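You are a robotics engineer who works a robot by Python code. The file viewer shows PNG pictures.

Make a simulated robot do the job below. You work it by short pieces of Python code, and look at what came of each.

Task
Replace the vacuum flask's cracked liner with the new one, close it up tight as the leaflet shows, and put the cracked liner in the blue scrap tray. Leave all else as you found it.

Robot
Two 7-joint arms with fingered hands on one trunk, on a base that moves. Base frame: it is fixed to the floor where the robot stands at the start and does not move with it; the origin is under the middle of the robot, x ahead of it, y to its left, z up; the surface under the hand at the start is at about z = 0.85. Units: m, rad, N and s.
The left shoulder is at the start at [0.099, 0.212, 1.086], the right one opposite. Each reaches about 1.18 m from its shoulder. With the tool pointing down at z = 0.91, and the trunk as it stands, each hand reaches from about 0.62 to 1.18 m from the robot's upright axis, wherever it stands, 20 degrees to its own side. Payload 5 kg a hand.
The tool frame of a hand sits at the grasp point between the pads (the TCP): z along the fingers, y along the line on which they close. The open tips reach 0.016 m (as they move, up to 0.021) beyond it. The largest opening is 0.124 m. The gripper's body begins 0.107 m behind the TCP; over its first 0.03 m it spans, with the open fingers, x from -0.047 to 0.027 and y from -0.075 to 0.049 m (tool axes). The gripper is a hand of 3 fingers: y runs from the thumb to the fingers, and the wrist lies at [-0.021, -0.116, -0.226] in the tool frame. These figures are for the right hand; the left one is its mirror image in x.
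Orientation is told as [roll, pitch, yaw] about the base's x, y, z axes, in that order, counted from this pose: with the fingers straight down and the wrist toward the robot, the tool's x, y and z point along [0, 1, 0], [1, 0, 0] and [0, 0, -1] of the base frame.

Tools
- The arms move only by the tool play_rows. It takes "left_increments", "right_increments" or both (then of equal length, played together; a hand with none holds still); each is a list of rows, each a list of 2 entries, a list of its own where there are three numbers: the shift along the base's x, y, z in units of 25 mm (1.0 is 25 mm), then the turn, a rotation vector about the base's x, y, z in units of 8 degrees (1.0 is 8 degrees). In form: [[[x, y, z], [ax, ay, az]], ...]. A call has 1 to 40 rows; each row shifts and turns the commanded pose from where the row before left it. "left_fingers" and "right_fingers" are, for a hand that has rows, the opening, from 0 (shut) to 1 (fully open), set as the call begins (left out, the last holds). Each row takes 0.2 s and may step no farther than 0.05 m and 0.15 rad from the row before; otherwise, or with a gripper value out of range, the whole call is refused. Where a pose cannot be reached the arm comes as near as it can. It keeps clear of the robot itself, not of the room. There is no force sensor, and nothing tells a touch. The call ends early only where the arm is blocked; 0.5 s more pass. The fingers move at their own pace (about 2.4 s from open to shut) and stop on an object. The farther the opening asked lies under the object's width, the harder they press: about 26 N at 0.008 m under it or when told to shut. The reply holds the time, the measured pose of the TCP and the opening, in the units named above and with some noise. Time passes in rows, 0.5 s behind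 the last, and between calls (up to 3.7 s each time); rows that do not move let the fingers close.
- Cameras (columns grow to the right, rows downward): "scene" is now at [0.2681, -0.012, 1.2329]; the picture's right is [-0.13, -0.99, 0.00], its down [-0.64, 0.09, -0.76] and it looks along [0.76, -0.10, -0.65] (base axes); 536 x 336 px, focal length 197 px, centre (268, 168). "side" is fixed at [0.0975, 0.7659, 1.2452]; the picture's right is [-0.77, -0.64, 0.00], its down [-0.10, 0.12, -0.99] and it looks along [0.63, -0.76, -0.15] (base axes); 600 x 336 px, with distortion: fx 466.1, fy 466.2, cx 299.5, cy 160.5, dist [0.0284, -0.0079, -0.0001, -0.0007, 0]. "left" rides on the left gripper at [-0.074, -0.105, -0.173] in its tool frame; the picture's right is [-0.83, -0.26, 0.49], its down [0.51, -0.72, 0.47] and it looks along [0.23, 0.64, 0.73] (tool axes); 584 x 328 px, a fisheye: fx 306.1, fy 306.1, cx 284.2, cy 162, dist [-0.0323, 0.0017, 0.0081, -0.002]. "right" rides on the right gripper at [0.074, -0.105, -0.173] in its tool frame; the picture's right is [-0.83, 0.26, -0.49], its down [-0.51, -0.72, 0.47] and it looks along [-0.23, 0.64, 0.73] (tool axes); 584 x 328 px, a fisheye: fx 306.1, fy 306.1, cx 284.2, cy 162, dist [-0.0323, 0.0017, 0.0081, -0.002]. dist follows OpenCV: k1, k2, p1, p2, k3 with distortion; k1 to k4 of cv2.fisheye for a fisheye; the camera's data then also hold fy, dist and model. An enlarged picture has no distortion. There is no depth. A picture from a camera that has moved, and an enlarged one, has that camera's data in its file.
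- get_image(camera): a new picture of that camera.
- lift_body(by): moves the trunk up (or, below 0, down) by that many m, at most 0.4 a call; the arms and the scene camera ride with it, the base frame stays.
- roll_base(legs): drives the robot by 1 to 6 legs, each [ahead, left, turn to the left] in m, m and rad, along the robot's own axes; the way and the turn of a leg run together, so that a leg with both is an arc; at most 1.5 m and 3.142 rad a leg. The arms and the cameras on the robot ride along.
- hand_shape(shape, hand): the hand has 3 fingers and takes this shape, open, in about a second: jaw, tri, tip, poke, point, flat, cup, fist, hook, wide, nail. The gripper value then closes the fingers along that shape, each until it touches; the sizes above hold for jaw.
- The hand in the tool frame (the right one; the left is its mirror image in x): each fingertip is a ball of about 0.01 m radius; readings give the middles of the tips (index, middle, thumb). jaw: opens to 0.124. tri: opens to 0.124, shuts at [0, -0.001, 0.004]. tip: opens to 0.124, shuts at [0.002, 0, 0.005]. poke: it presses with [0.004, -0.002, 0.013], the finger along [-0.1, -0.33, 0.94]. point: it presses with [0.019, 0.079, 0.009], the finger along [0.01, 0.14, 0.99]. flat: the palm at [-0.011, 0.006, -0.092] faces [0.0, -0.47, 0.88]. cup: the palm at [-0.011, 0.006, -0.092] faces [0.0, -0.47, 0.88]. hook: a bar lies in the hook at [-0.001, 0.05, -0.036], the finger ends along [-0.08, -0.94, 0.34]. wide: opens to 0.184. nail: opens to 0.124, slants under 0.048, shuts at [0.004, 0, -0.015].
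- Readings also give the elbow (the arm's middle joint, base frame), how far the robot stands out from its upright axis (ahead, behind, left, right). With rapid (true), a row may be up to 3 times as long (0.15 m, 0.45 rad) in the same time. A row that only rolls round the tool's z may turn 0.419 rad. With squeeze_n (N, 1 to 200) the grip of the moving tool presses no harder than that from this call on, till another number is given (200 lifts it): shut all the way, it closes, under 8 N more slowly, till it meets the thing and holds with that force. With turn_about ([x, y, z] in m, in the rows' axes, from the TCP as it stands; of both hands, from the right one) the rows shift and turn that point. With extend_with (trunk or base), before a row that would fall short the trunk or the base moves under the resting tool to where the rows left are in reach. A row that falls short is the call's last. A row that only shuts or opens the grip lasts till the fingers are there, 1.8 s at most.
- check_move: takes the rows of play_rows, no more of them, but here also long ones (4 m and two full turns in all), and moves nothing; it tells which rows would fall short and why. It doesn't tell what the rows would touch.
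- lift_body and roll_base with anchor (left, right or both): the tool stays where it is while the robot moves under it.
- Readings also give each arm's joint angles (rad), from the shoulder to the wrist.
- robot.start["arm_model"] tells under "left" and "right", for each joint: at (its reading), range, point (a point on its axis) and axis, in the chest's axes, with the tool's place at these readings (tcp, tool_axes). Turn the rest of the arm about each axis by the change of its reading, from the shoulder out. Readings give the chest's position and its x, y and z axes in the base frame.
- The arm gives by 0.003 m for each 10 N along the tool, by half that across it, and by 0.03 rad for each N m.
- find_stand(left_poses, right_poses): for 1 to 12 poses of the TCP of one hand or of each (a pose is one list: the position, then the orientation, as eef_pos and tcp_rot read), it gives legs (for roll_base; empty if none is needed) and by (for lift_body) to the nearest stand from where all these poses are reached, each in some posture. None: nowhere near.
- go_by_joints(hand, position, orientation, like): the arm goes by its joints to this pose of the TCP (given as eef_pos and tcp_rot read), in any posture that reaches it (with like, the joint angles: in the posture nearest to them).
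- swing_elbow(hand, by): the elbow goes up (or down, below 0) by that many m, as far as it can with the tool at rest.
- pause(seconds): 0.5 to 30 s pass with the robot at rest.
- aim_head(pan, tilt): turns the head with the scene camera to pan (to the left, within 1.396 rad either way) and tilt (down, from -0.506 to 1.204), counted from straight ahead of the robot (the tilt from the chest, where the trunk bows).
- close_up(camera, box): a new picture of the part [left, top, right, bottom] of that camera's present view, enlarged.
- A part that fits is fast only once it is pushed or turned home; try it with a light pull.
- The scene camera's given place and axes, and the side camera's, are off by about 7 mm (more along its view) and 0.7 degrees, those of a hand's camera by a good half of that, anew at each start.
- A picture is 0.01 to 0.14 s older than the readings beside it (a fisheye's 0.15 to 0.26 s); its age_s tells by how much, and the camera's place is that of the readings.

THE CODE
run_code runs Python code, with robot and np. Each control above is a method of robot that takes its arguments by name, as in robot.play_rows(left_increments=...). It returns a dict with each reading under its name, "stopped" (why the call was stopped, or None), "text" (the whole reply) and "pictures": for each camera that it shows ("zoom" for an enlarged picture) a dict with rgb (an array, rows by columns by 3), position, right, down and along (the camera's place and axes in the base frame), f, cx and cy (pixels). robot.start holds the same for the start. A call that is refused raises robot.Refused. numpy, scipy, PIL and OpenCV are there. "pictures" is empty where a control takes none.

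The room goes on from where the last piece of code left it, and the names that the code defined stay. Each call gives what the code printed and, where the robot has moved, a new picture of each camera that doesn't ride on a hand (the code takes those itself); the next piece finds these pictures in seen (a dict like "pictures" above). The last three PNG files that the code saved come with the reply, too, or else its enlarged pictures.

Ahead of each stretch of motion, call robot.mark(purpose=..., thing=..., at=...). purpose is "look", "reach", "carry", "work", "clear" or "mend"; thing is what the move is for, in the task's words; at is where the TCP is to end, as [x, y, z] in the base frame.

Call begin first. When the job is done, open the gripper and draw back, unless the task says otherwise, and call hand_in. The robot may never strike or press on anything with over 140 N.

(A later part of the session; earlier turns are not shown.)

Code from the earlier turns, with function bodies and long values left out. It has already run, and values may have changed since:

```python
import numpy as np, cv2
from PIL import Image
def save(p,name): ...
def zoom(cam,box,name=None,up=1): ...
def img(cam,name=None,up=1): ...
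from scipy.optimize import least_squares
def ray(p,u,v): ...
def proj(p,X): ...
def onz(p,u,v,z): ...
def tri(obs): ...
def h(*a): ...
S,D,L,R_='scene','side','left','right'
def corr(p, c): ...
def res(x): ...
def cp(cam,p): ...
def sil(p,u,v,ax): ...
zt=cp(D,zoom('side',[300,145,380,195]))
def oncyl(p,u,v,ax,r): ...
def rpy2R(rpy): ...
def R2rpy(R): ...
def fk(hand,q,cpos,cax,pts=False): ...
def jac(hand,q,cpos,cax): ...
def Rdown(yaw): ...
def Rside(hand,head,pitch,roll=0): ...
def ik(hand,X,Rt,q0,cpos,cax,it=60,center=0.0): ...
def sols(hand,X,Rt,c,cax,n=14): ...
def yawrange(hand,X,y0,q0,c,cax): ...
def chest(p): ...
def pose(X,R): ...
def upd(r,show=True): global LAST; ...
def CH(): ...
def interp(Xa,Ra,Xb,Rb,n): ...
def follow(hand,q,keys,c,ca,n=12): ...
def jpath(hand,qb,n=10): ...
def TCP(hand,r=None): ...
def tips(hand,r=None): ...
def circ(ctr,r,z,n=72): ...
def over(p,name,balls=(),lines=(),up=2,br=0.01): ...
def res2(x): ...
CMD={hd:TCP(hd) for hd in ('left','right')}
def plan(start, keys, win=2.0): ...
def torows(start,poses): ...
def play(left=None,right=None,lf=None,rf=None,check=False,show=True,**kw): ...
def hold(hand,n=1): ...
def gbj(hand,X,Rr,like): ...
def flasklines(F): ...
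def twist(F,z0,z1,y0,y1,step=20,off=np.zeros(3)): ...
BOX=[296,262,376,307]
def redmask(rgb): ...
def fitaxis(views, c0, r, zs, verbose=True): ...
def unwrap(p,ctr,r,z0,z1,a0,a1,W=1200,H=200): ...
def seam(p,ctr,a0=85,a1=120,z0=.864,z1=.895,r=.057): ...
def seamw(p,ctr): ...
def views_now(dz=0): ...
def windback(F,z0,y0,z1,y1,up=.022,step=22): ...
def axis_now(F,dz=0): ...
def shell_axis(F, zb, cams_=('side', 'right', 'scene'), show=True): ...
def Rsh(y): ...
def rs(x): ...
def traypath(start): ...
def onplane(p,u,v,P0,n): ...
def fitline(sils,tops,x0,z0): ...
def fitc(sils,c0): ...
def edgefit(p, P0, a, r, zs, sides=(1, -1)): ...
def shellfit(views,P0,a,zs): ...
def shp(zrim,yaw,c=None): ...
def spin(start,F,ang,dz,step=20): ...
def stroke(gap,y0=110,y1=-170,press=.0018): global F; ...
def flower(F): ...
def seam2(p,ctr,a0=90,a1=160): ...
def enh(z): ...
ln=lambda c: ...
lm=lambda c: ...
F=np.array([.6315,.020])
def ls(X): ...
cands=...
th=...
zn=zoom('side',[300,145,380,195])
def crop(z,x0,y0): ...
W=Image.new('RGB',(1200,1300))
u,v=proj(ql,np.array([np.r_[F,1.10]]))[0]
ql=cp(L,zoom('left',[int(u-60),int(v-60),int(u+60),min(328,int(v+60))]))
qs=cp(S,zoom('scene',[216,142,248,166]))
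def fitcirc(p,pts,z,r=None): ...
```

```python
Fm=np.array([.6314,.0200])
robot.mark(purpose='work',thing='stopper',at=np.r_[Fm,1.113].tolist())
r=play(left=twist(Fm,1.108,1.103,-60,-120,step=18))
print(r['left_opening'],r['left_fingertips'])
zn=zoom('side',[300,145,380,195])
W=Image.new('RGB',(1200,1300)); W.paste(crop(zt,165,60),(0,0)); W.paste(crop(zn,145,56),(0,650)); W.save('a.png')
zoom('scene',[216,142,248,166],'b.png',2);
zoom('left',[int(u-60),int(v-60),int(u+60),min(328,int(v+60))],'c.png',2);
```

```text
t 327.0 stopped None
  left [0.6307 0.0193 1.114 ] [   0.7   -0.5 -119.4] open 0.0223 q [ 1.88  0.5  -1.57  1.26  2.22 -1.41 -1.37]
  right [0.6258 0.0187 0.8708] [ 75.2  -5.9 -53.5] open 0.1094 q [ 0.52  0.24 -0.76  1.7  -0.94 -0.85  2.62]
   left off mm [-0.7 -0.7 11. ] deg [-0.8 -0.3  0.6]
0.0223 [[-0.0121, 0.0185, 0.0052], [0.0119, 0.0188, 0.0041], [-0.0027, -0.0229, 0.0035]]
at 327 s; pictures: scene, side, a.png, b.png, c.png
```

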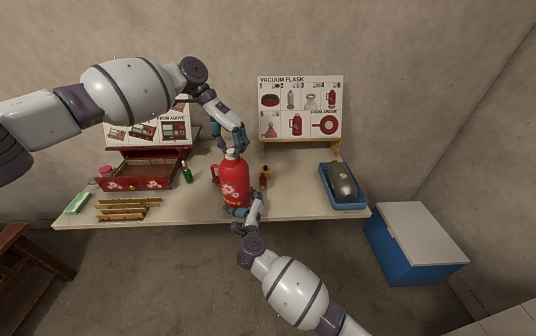

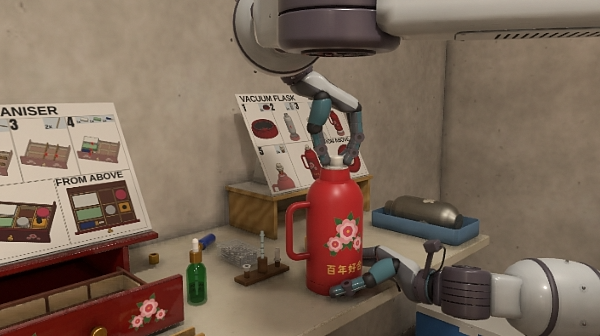

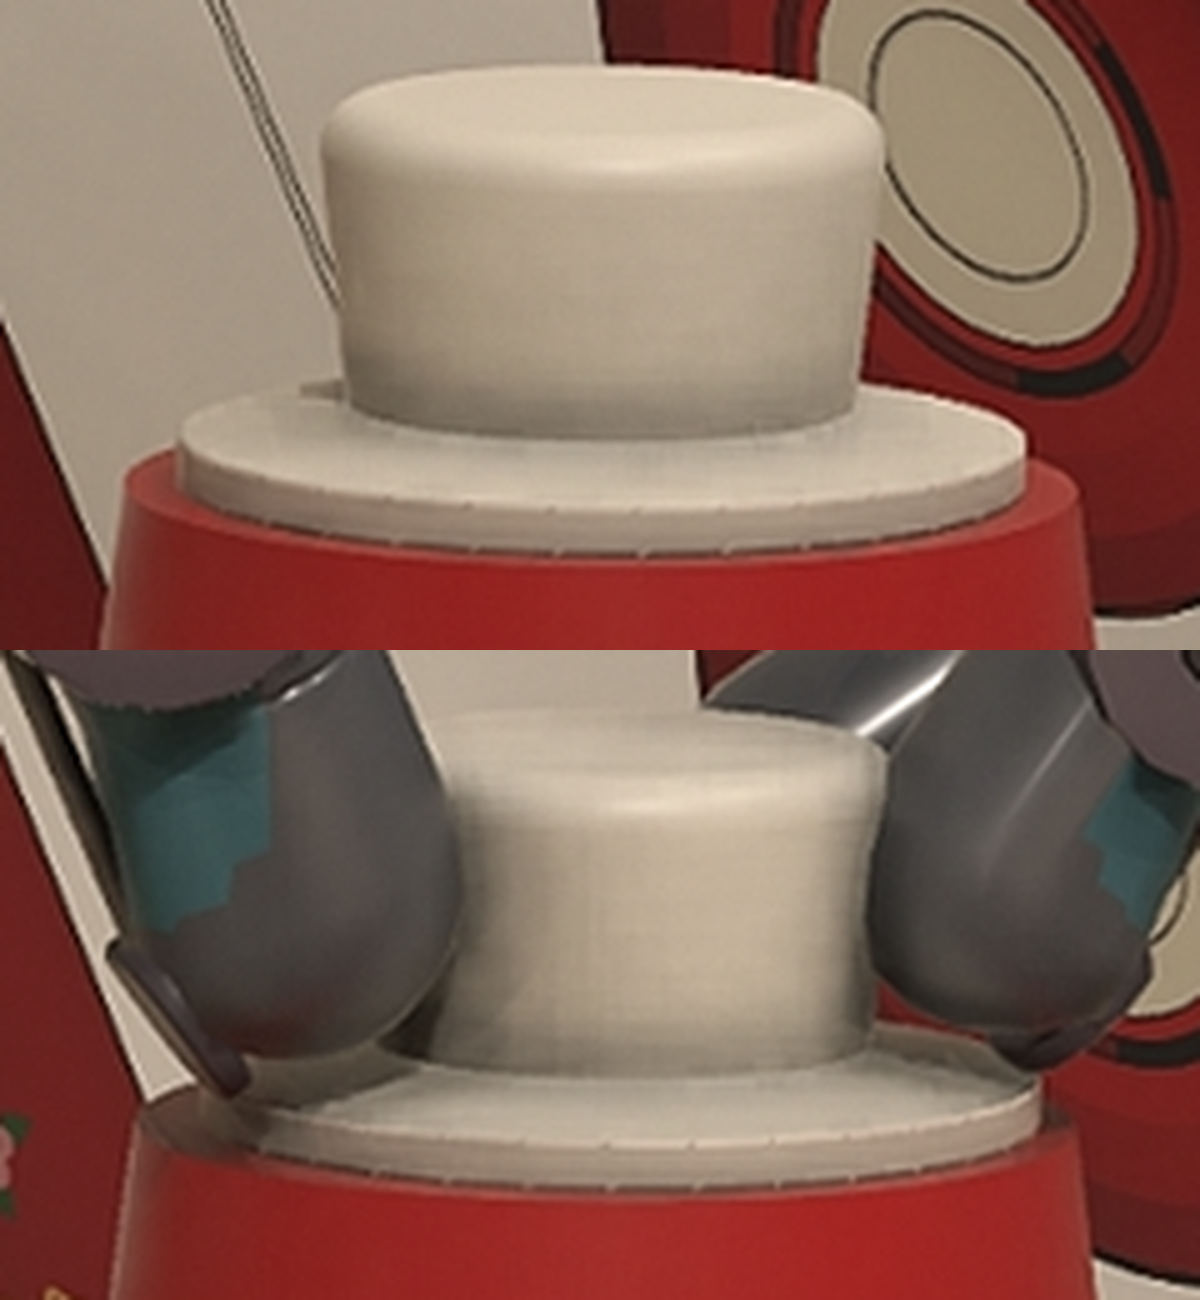

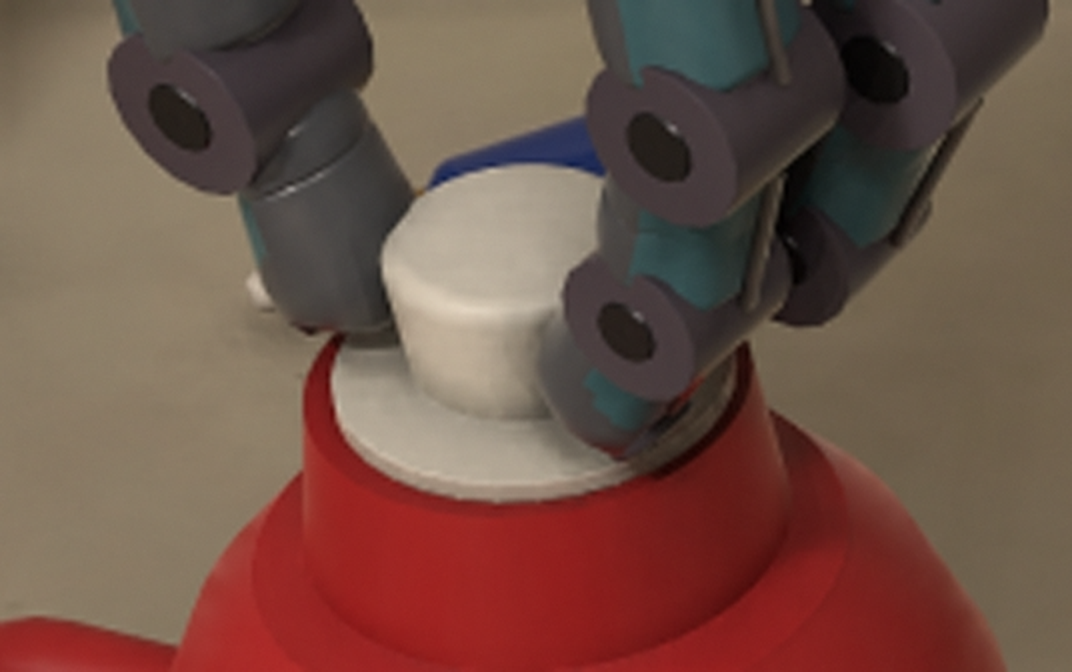

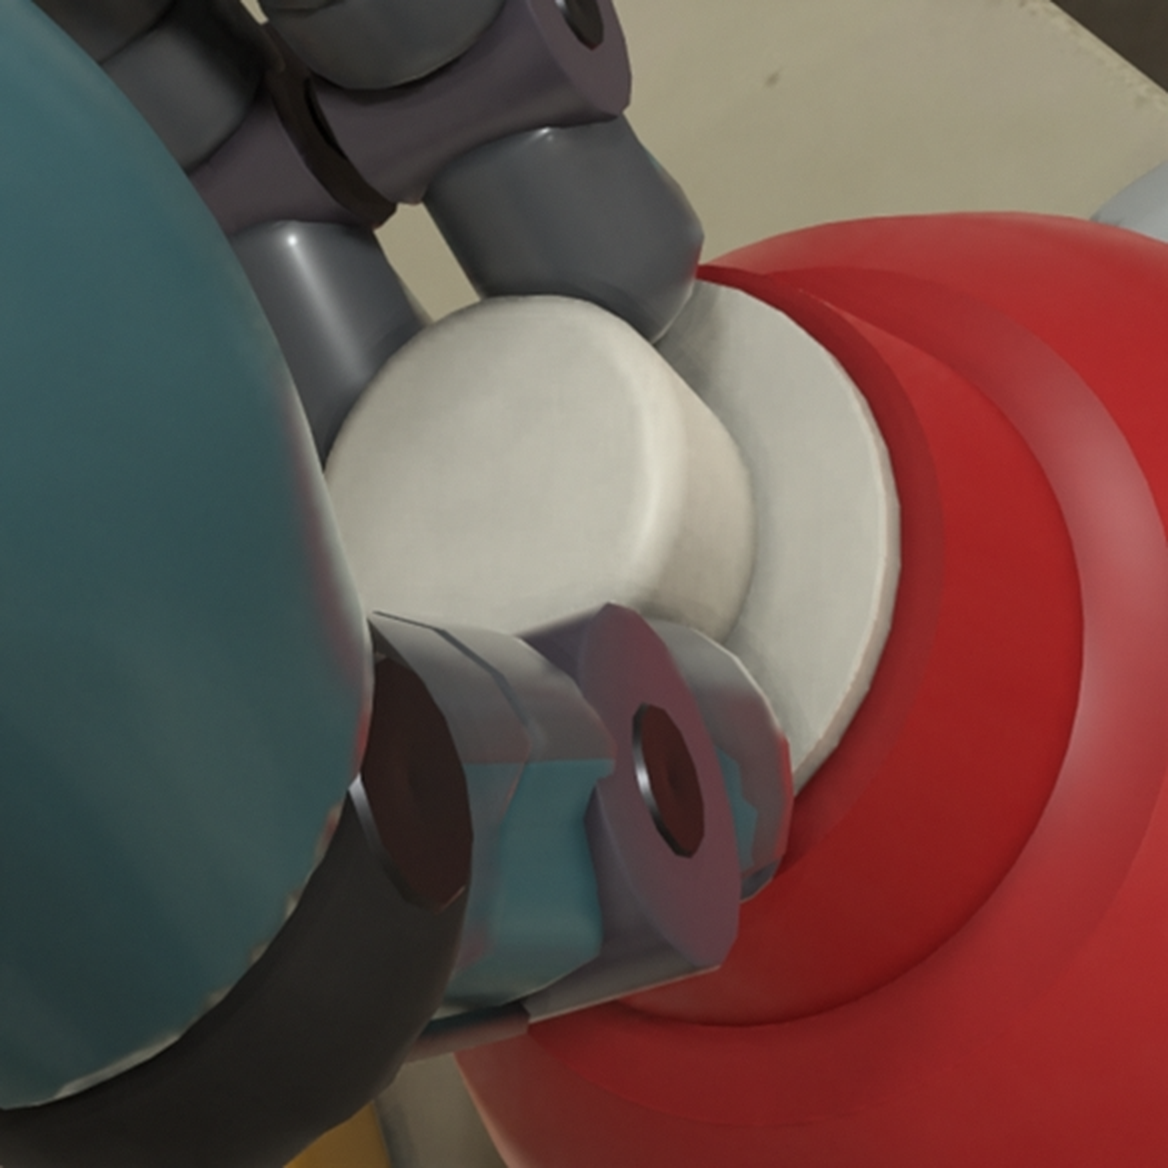

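```python
Fm=np.array([.6316,.0203]); R120=Rdown(-120)
robot.mark(purpose='work',thing='stopper',at=np.r_[Fm,1.115].tolist())
r=play(left=[(np.r_[Fm,z],R120) for z in (1.108,1.112,1.115)])
print(r['left_opening'],r['left_fingertips'])
zn2=zoom('side',[300,145,380,195])
W=Image.new('RGB',(1200,1300)); W.paste(crop(zn,145,56),(0,0)); W.paste(crop(zn2,145,56),(0,650)); W.save('a.png')
```

```text
t 328.6 stopped None
  left [0.6321 0.0199 1.1154] [   0.1   -0.1 -119.9] open 0.0221 q [ 1.88  0.49 -1.57  1.25  2.21 -1.43 -1.37]
  right [0.6264 0.02   0.8719] [ 75.2  -5.8 -53.1] open 0.1094 q [ 0.52  0.25 -0.76  1.7  -0.94 -0.84  2.61]
   left off mm [ 0.5 -0.4  0.4] deg [-0.1 -0.1  0.1]
0.0221 [[-0.0129, 0.0189, 0.0058], [0.0128, 0.0186, 0.0051], [-0.002, -0.0237, 0.0028]]
at 329 s; pictures: scene, side, a.png
```

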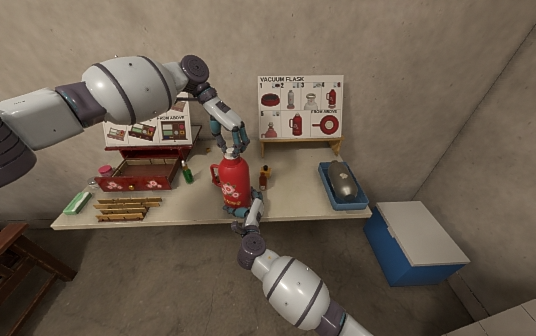

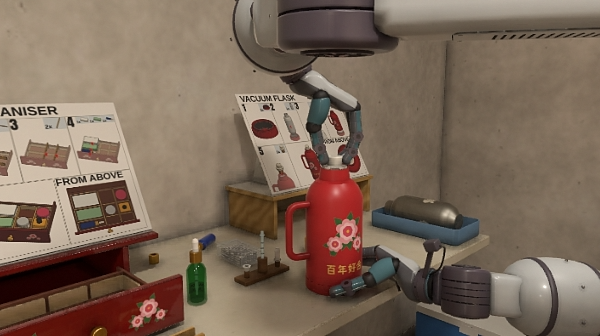

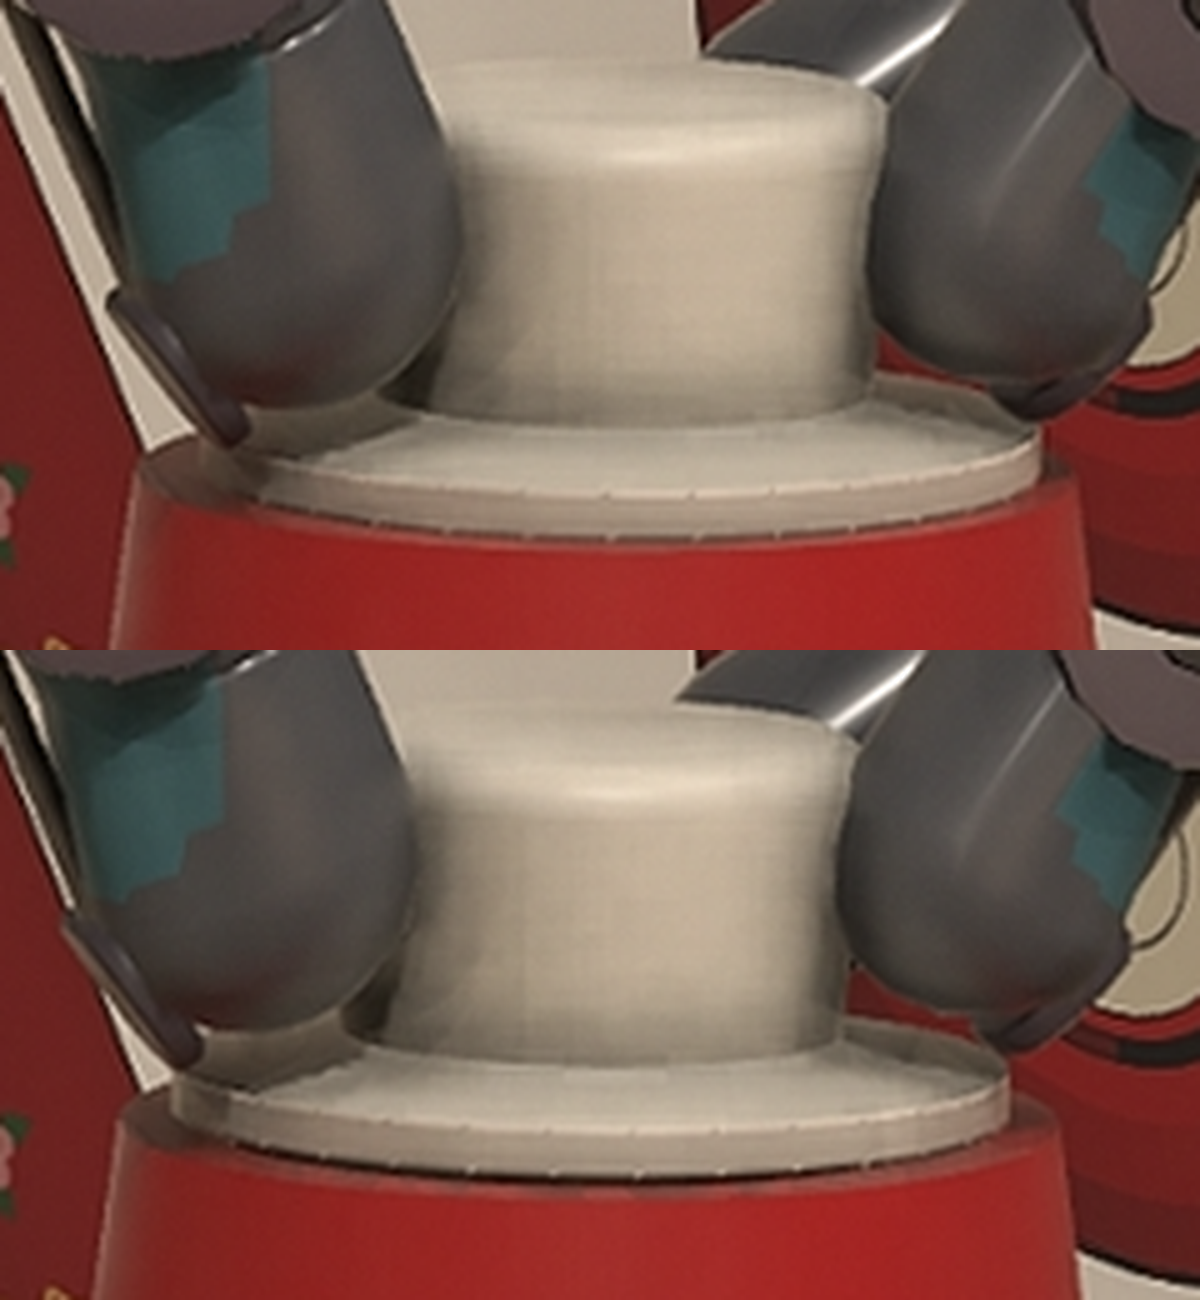

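```python
r=play(left=[(np.r_[Fm,1.1172],R120)])
print(r['left_opening'],r['left_fingertips'])
zn3=zoom('side',[300,145,380,195])
W=Image.new('RGB',(1200,1300)); W.paste(crop(zn2,145,56),(0,0)); W.paste(crop(zn3,145,56),(0,650)); W.save('a.png'); zoom('side',BOX,'b.png',1.5);
```

```text
t 329.1 stopped None
  left [0.632  0.0223 1.1189] [   0.1   -0.1 -119.9] open 0.0221 q [ 1.88  0.49 -1.57  1.25  2.21 -1.44 -1.37]
  right [0.6264 0.02   0.872 ] [ 75.2  -5.8 -53.1] open 0.1094 q [ 0.52  0.25 -0.76  1.7  -0.94 -0.84  2.61]
   left off mm [0.4 2.  1.7] deg [-0.1 -0.1  0.1]
0.0221 [[-0.0129, 0.0189, 0.0058], [0.0128, 0.0186, 0.0051], [-0.002, -0.0237, 0.0028]]
at 329 s; pictures: scene, side, a.png, b.png
```

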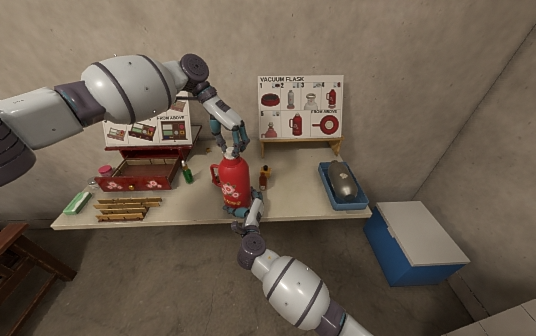

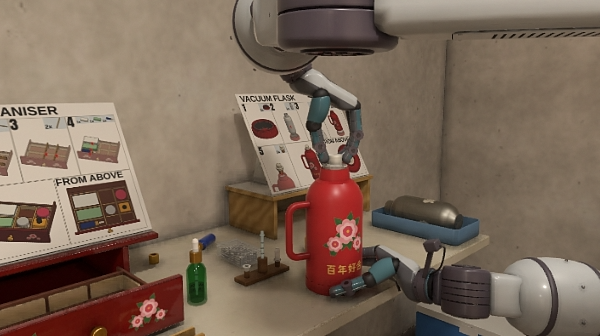

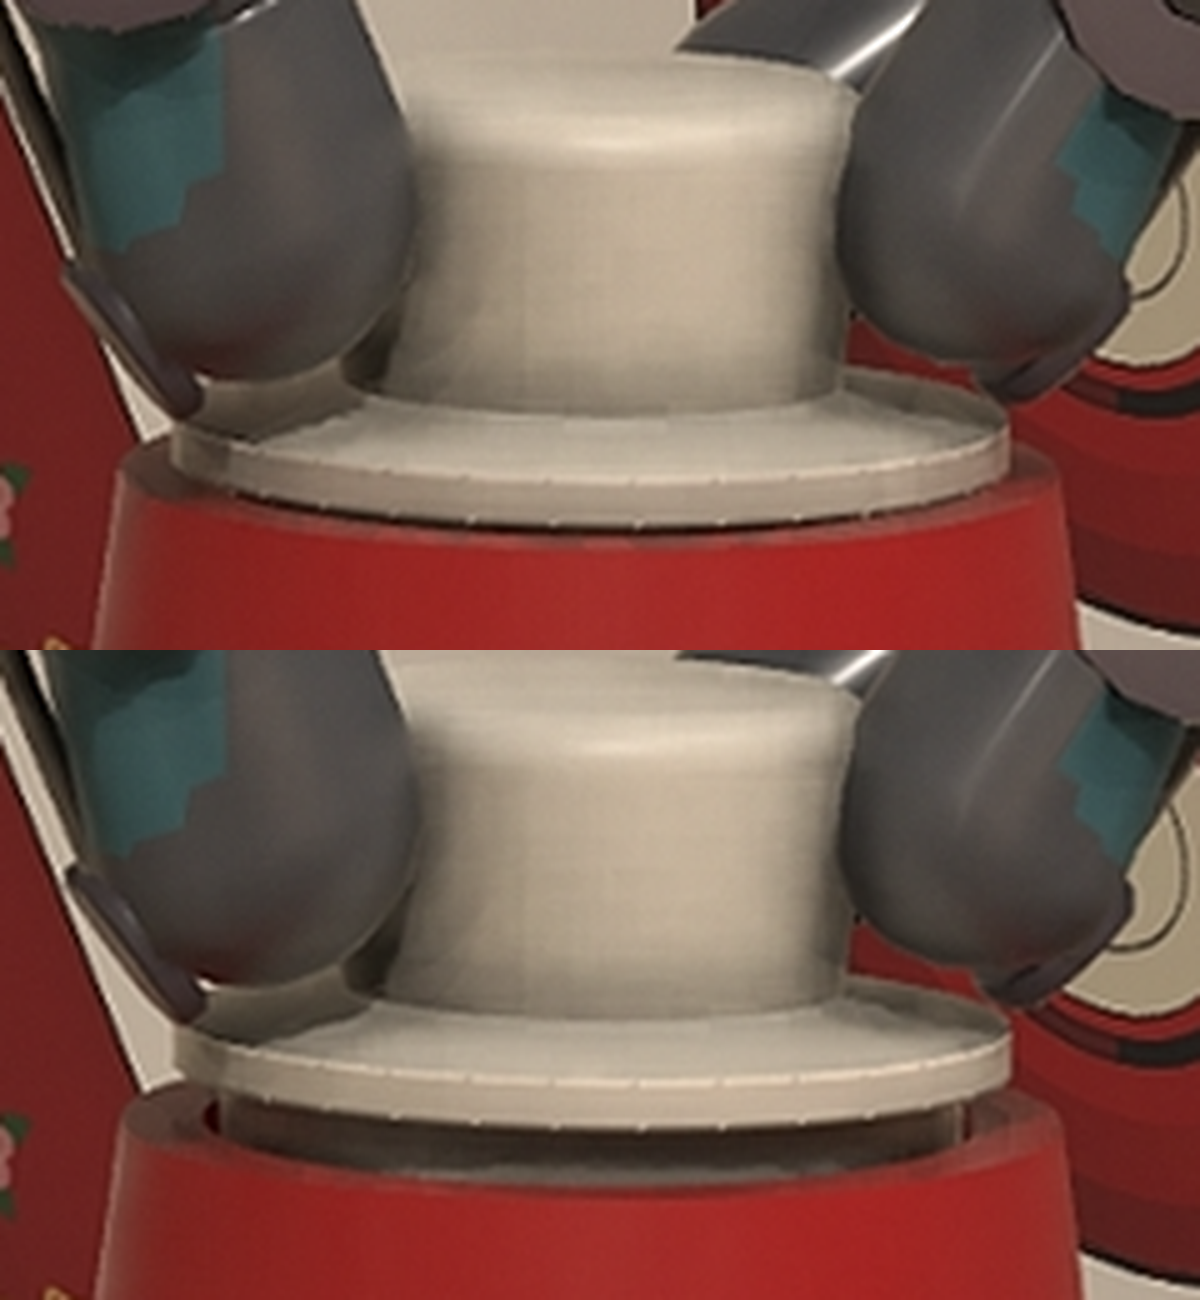

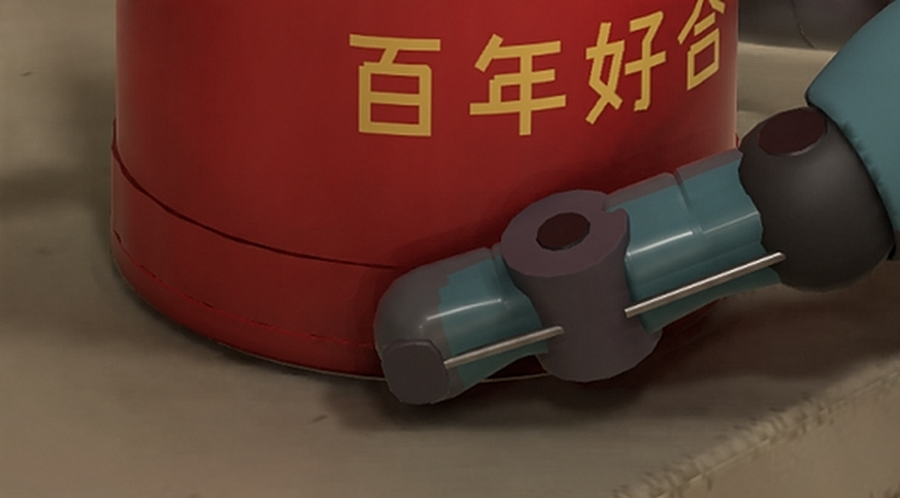

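```python
for i in range(3):
    r=robot.get_image(camera='left'); print(list(r.keys())[:12] if i==0 else '', r.get('time'), r.get('left_eef_pos'), r.get('right_eef_pos'), np.round(r['pictures']['left']['position'],4))
print(r['text'][:600])
X,Rr=CMD['left']; print('cam if at CMD',X+Rr@np.array([-0.074,-0.105,-0.173]))
ql=cp(L,zoom('left',[int(u-60),int(v-60),int(u+60),min(328,int(v+60))],'a.png',2))
zoom('scene',[216,142,248,166],'b.png',2);
zn4=zoom('side',[300,145,380,195])
W=Image.new('RGB',(1200,1300)); W.paste(crop(zn3,145,56),(0,0)); W.paste(crop(zn4,145,56),(0,650)); W.save('c.png')
```

```text
['stopped', 'text', 'taken', 'pictures'] None None None [0.6189 0.1489 1.291 ]
 None None None [0.6189 0.1489 1.291 ]
 None None None [0.6189 0.1489 1.291 ]
taken
cam if at CMD [0.62   0.1482 1.2902]
at 329 s; pictures: a.png, b.png, c.png
```

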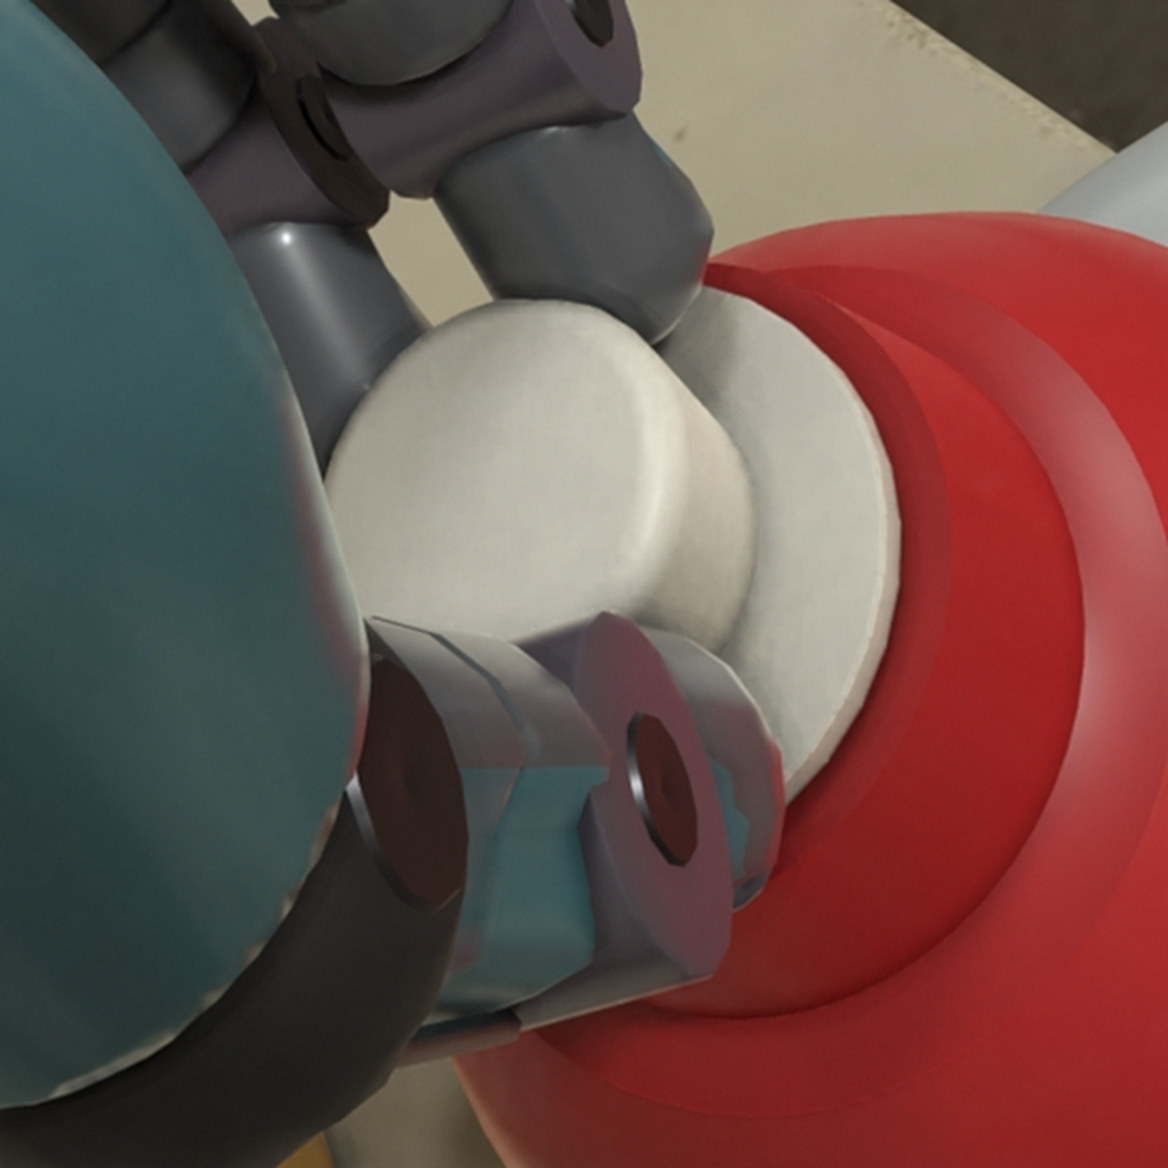

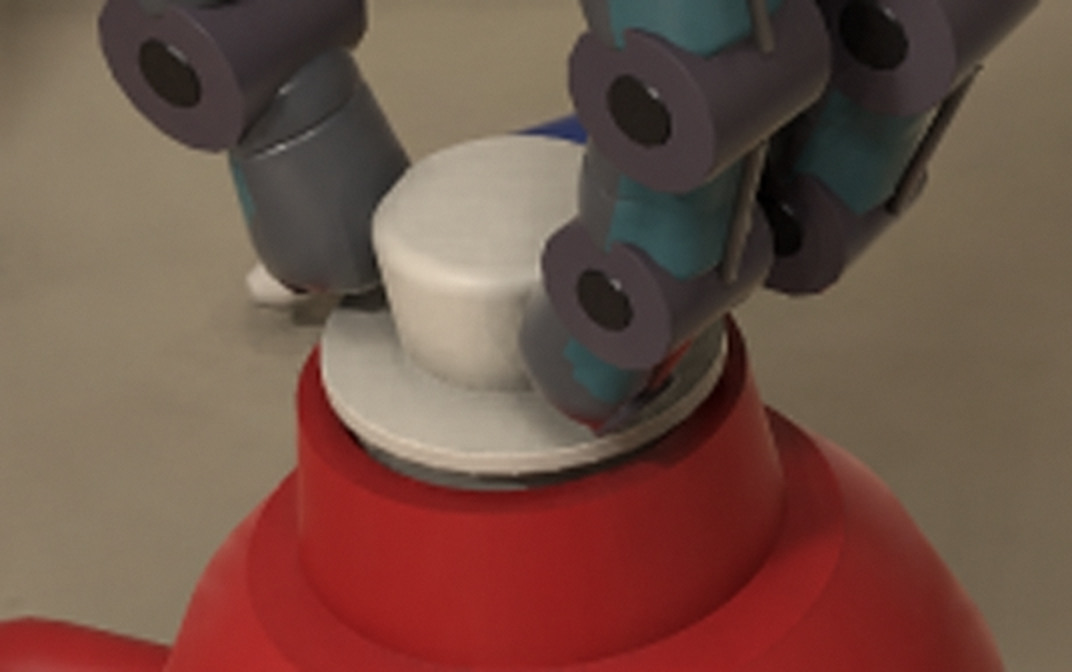

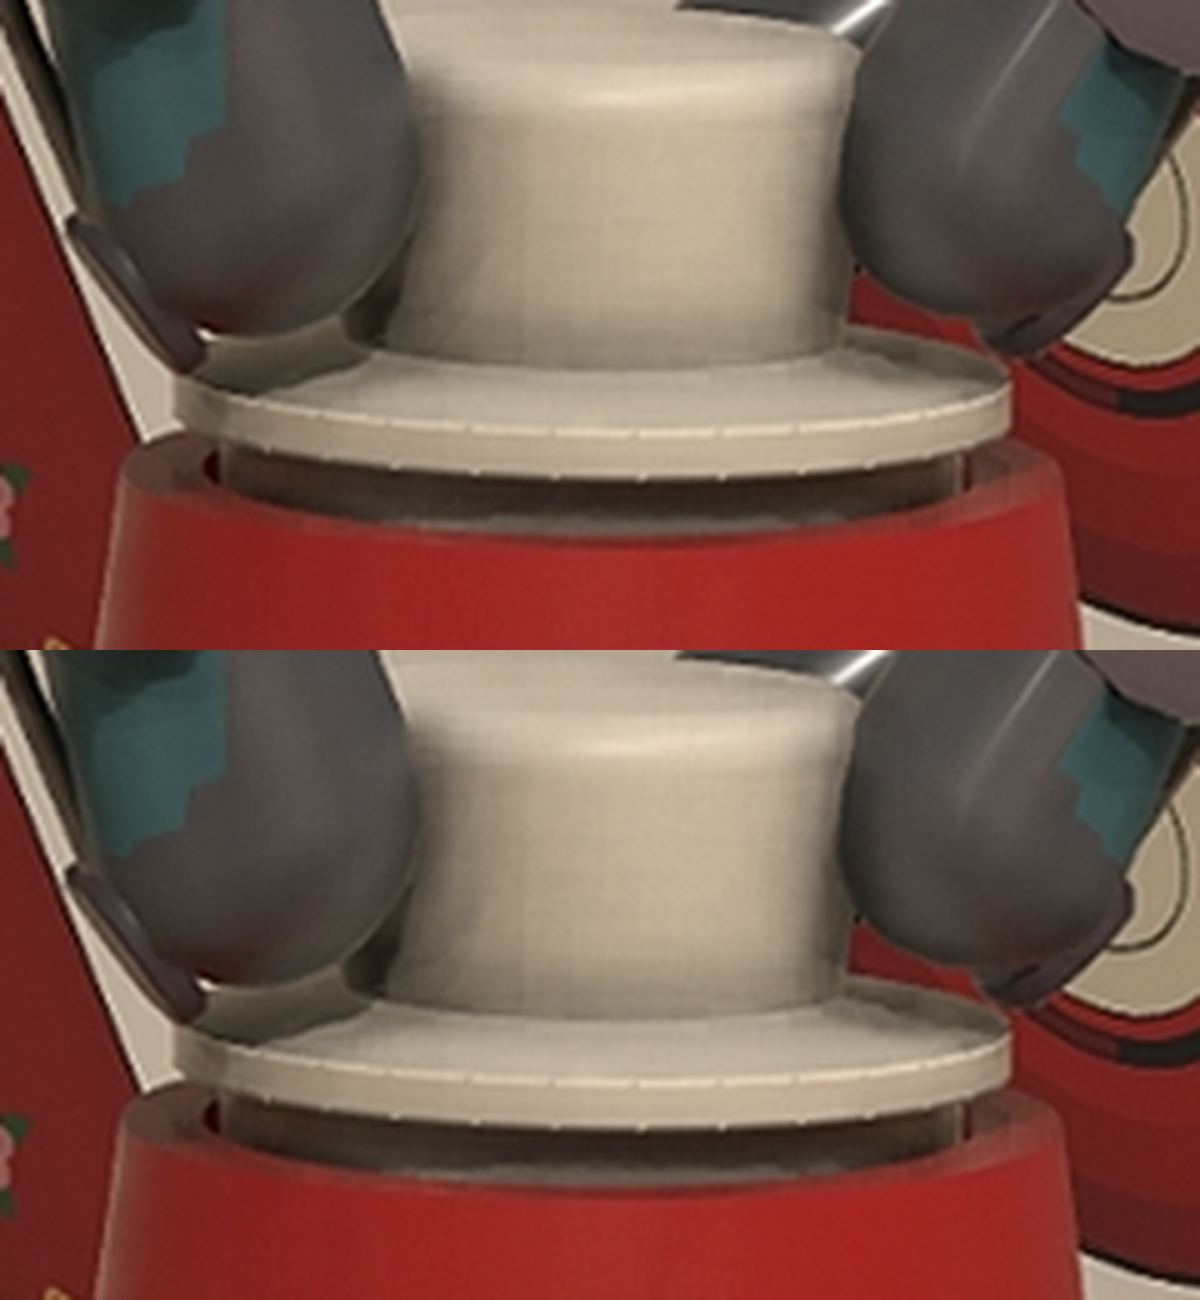

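```python
def gapmm(z):
    # flange's front lower edge against the rim's front edge, in the side close-up
    I=z['rgb'].astype(float); cols=slice(255,275); pr_=I[:,cols].mean(1)
    wht=pr_[:,2]; rows=np.arange(len(wht))
    red=np.where((pr_[:,0]>1.0*130)&(pr_[:,1]<60)&(rows>140))[0][0]
    return red,[int(v) for v in wht[red-16:red+1]]
for z in (zn,zn2,zn3): print(gapmm(z))
robot.mark(purpose='work',thing='stopper',at=np.r_[Fm,1.114].tolist())
r=play(left=[(np.r_[Fm,1.1150],R120),(np.r_[Fm,1.1138],R120),(np.r_[Fm,1.1138],R120)])
zn5=zoom('side',[300,145,380,195]); print(gapmm(zn5))
W=Image.new('RGB',(1200,1300)); W.paste(crop(zn2,145,56),(0,0)); W.paste(crop(zn5,145,56),(0,650)); W.save('a.png')
```

```text
(np.int64(166), [158, 158, 159, 160, 164, 144, 126, 130, 127, 124, 117, 119, 116, 72, 59, 67, 52])
(np.int64(166), [165, 175, 163, 139, 134, 133, 130, 126, 122, 130, 113, 46, 9, 45, 64, 57, 44])
(np.int64(165), [149, 153, 101, 37, 22, 30, 28, 31, 34, 43, 56, 72, 77, 72, 52, 36, 35])
t 329.9 stopped None
  left [0.6306 0.0212 1.1153] [   0.1   -0.2 -119.9] open 0.0221 q [ 1.88  0.49 -1.57  1.25  2.21 -1.44 -1.37]
  right [0.6263 0.0199 0.8718] [ 75.2  -5.8 -53.1] open 0.1094 q [ 0.52  0.25 -0.76  1.7  -0.94 -0.84  2.61]
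   left off mm [-1.   0.9  1.5] deg [-0.2 -0.   0.1]
(np.int64(166), [158, 162, 169, 153, 132, 133, 134, 129, 127, 123, 130, 97, 33, 38, 60, 55, 44])
at 330 s; pictures: scene, side, a.png
```

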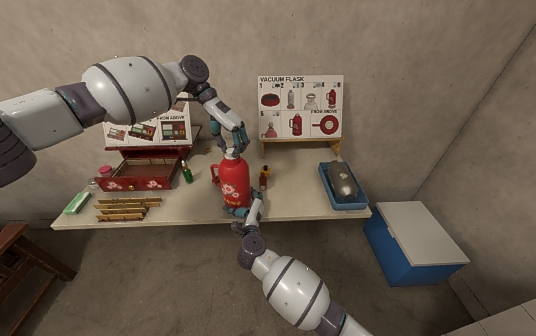

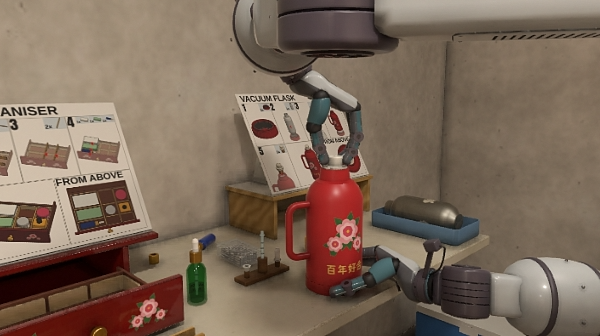

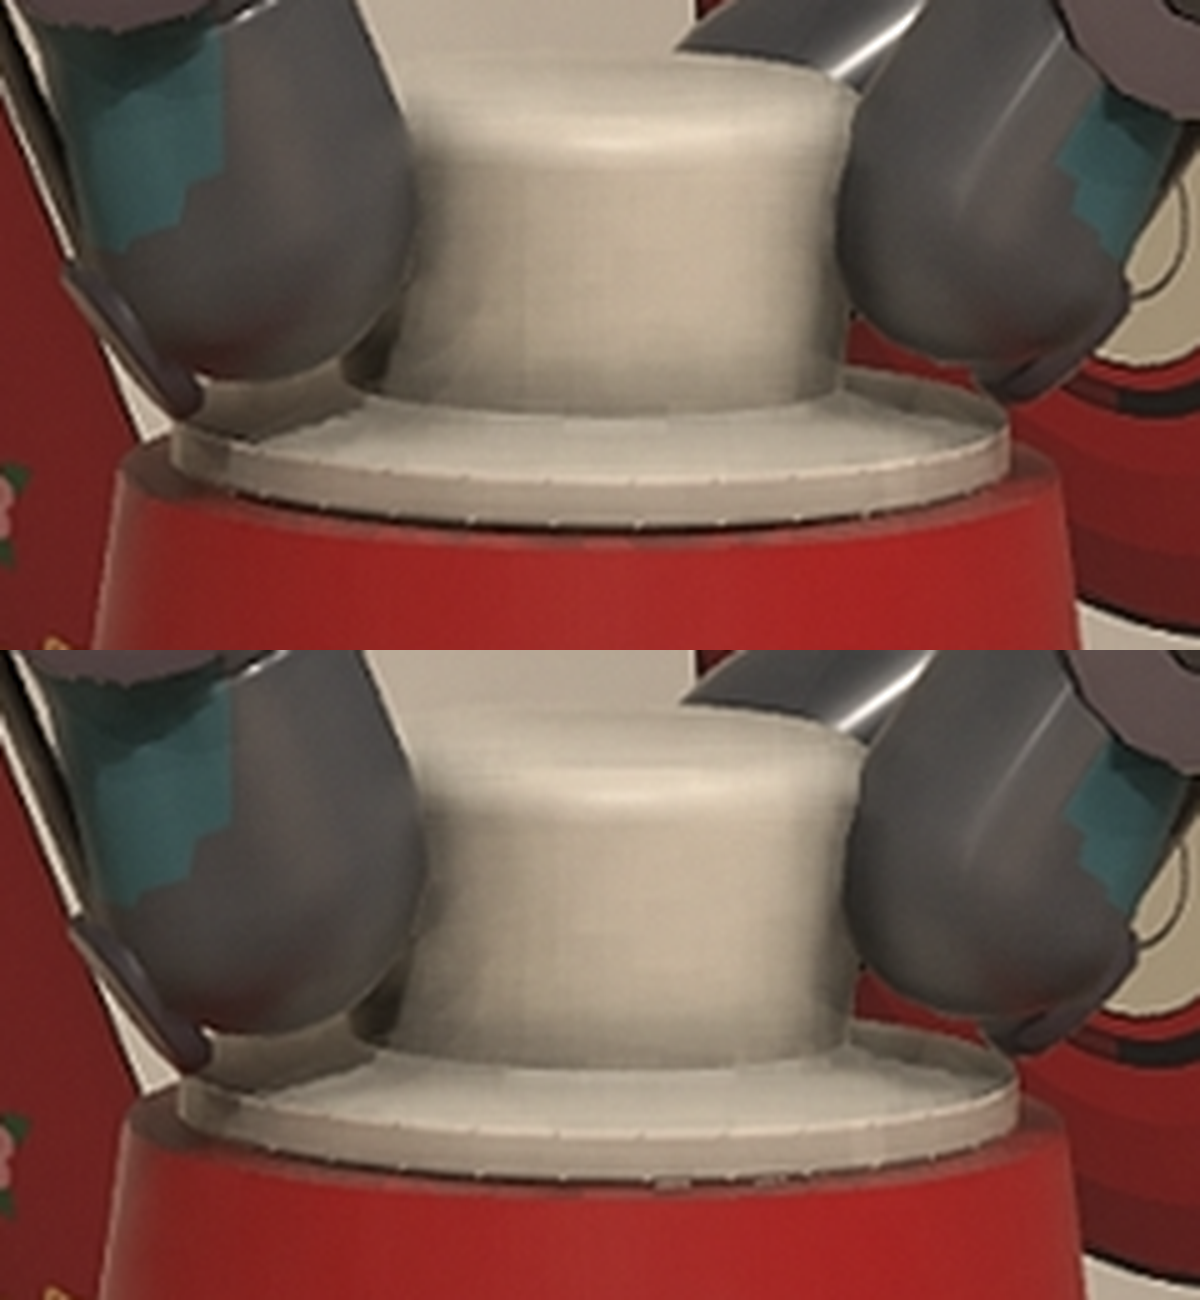

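```python
r=play(left=[(np.r_[Fm,z],R120) for z in (1.109,1.104,1.101,1.101)])
zp=zoom('side',[300,145,380,195]); print(gapmm(zp))
r=play(left=[(np.r_[Fm,z],R120) for z in (1.107,1.112,1.1145,1.1157,1.1157)])
zq_=zoom('side',[300,145,380,195]); print(gapmm(zq_))
W=Image.new('RGB',(1200,1300)); W.paste(crop(zp,145,56),(0,0)); W.paste(crop(zq_,145,56),(0,650)); W.save('a.png')
```

```text
t 330.9 stopped None
  left [0.631  0.0204 1.1127] [   0.1   -0.3 -120. ] open 0.0238 q [ 1.87  0.49 -1.56  1.24  2.21 -1.44 -1.38]
  right [0.6259 0.0189 0.871 ] [ 75.2  -5.8 -53.1] open 0.1093 q [ 0.52  0.25 -0.76  1.7  -0.94 -0.84  2.62]
   left off mm [-0.6  0.1 11.7] deg [-0.4  0.1  0. ]
(np.int64(166), [159, 159, 161, 164, 159, 136, 128, 128, 126, 120, 116, 121, 107, 65, 60, 67, 42])
t 332.2 stopped None
  left [0.6334 0.0188 1.1175] [   0.    -0.2 -120. ] open 0.0232 q [ 1.88  0.49 -1.57  1.25  2.22 -1.43 -1.37]
  right [0.6279 0.0175 0.8715] [ 75.2  -5.8 -53.1] open 0.1093 q [ 0.52  0.25 -0.76  1.7  -0.94 -0.84  2.61]
   left off mm [ 1.8 -1.5  1.8] deg [-0.1  0.1  0. ]
(np.int64(164), [146, 152, 122, 56, 17, 26, 28, 29, 31, 32, 57, 83, 77, 78, 66, 43, 39])
at 332 s; pictures: scene, side, a.png
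```

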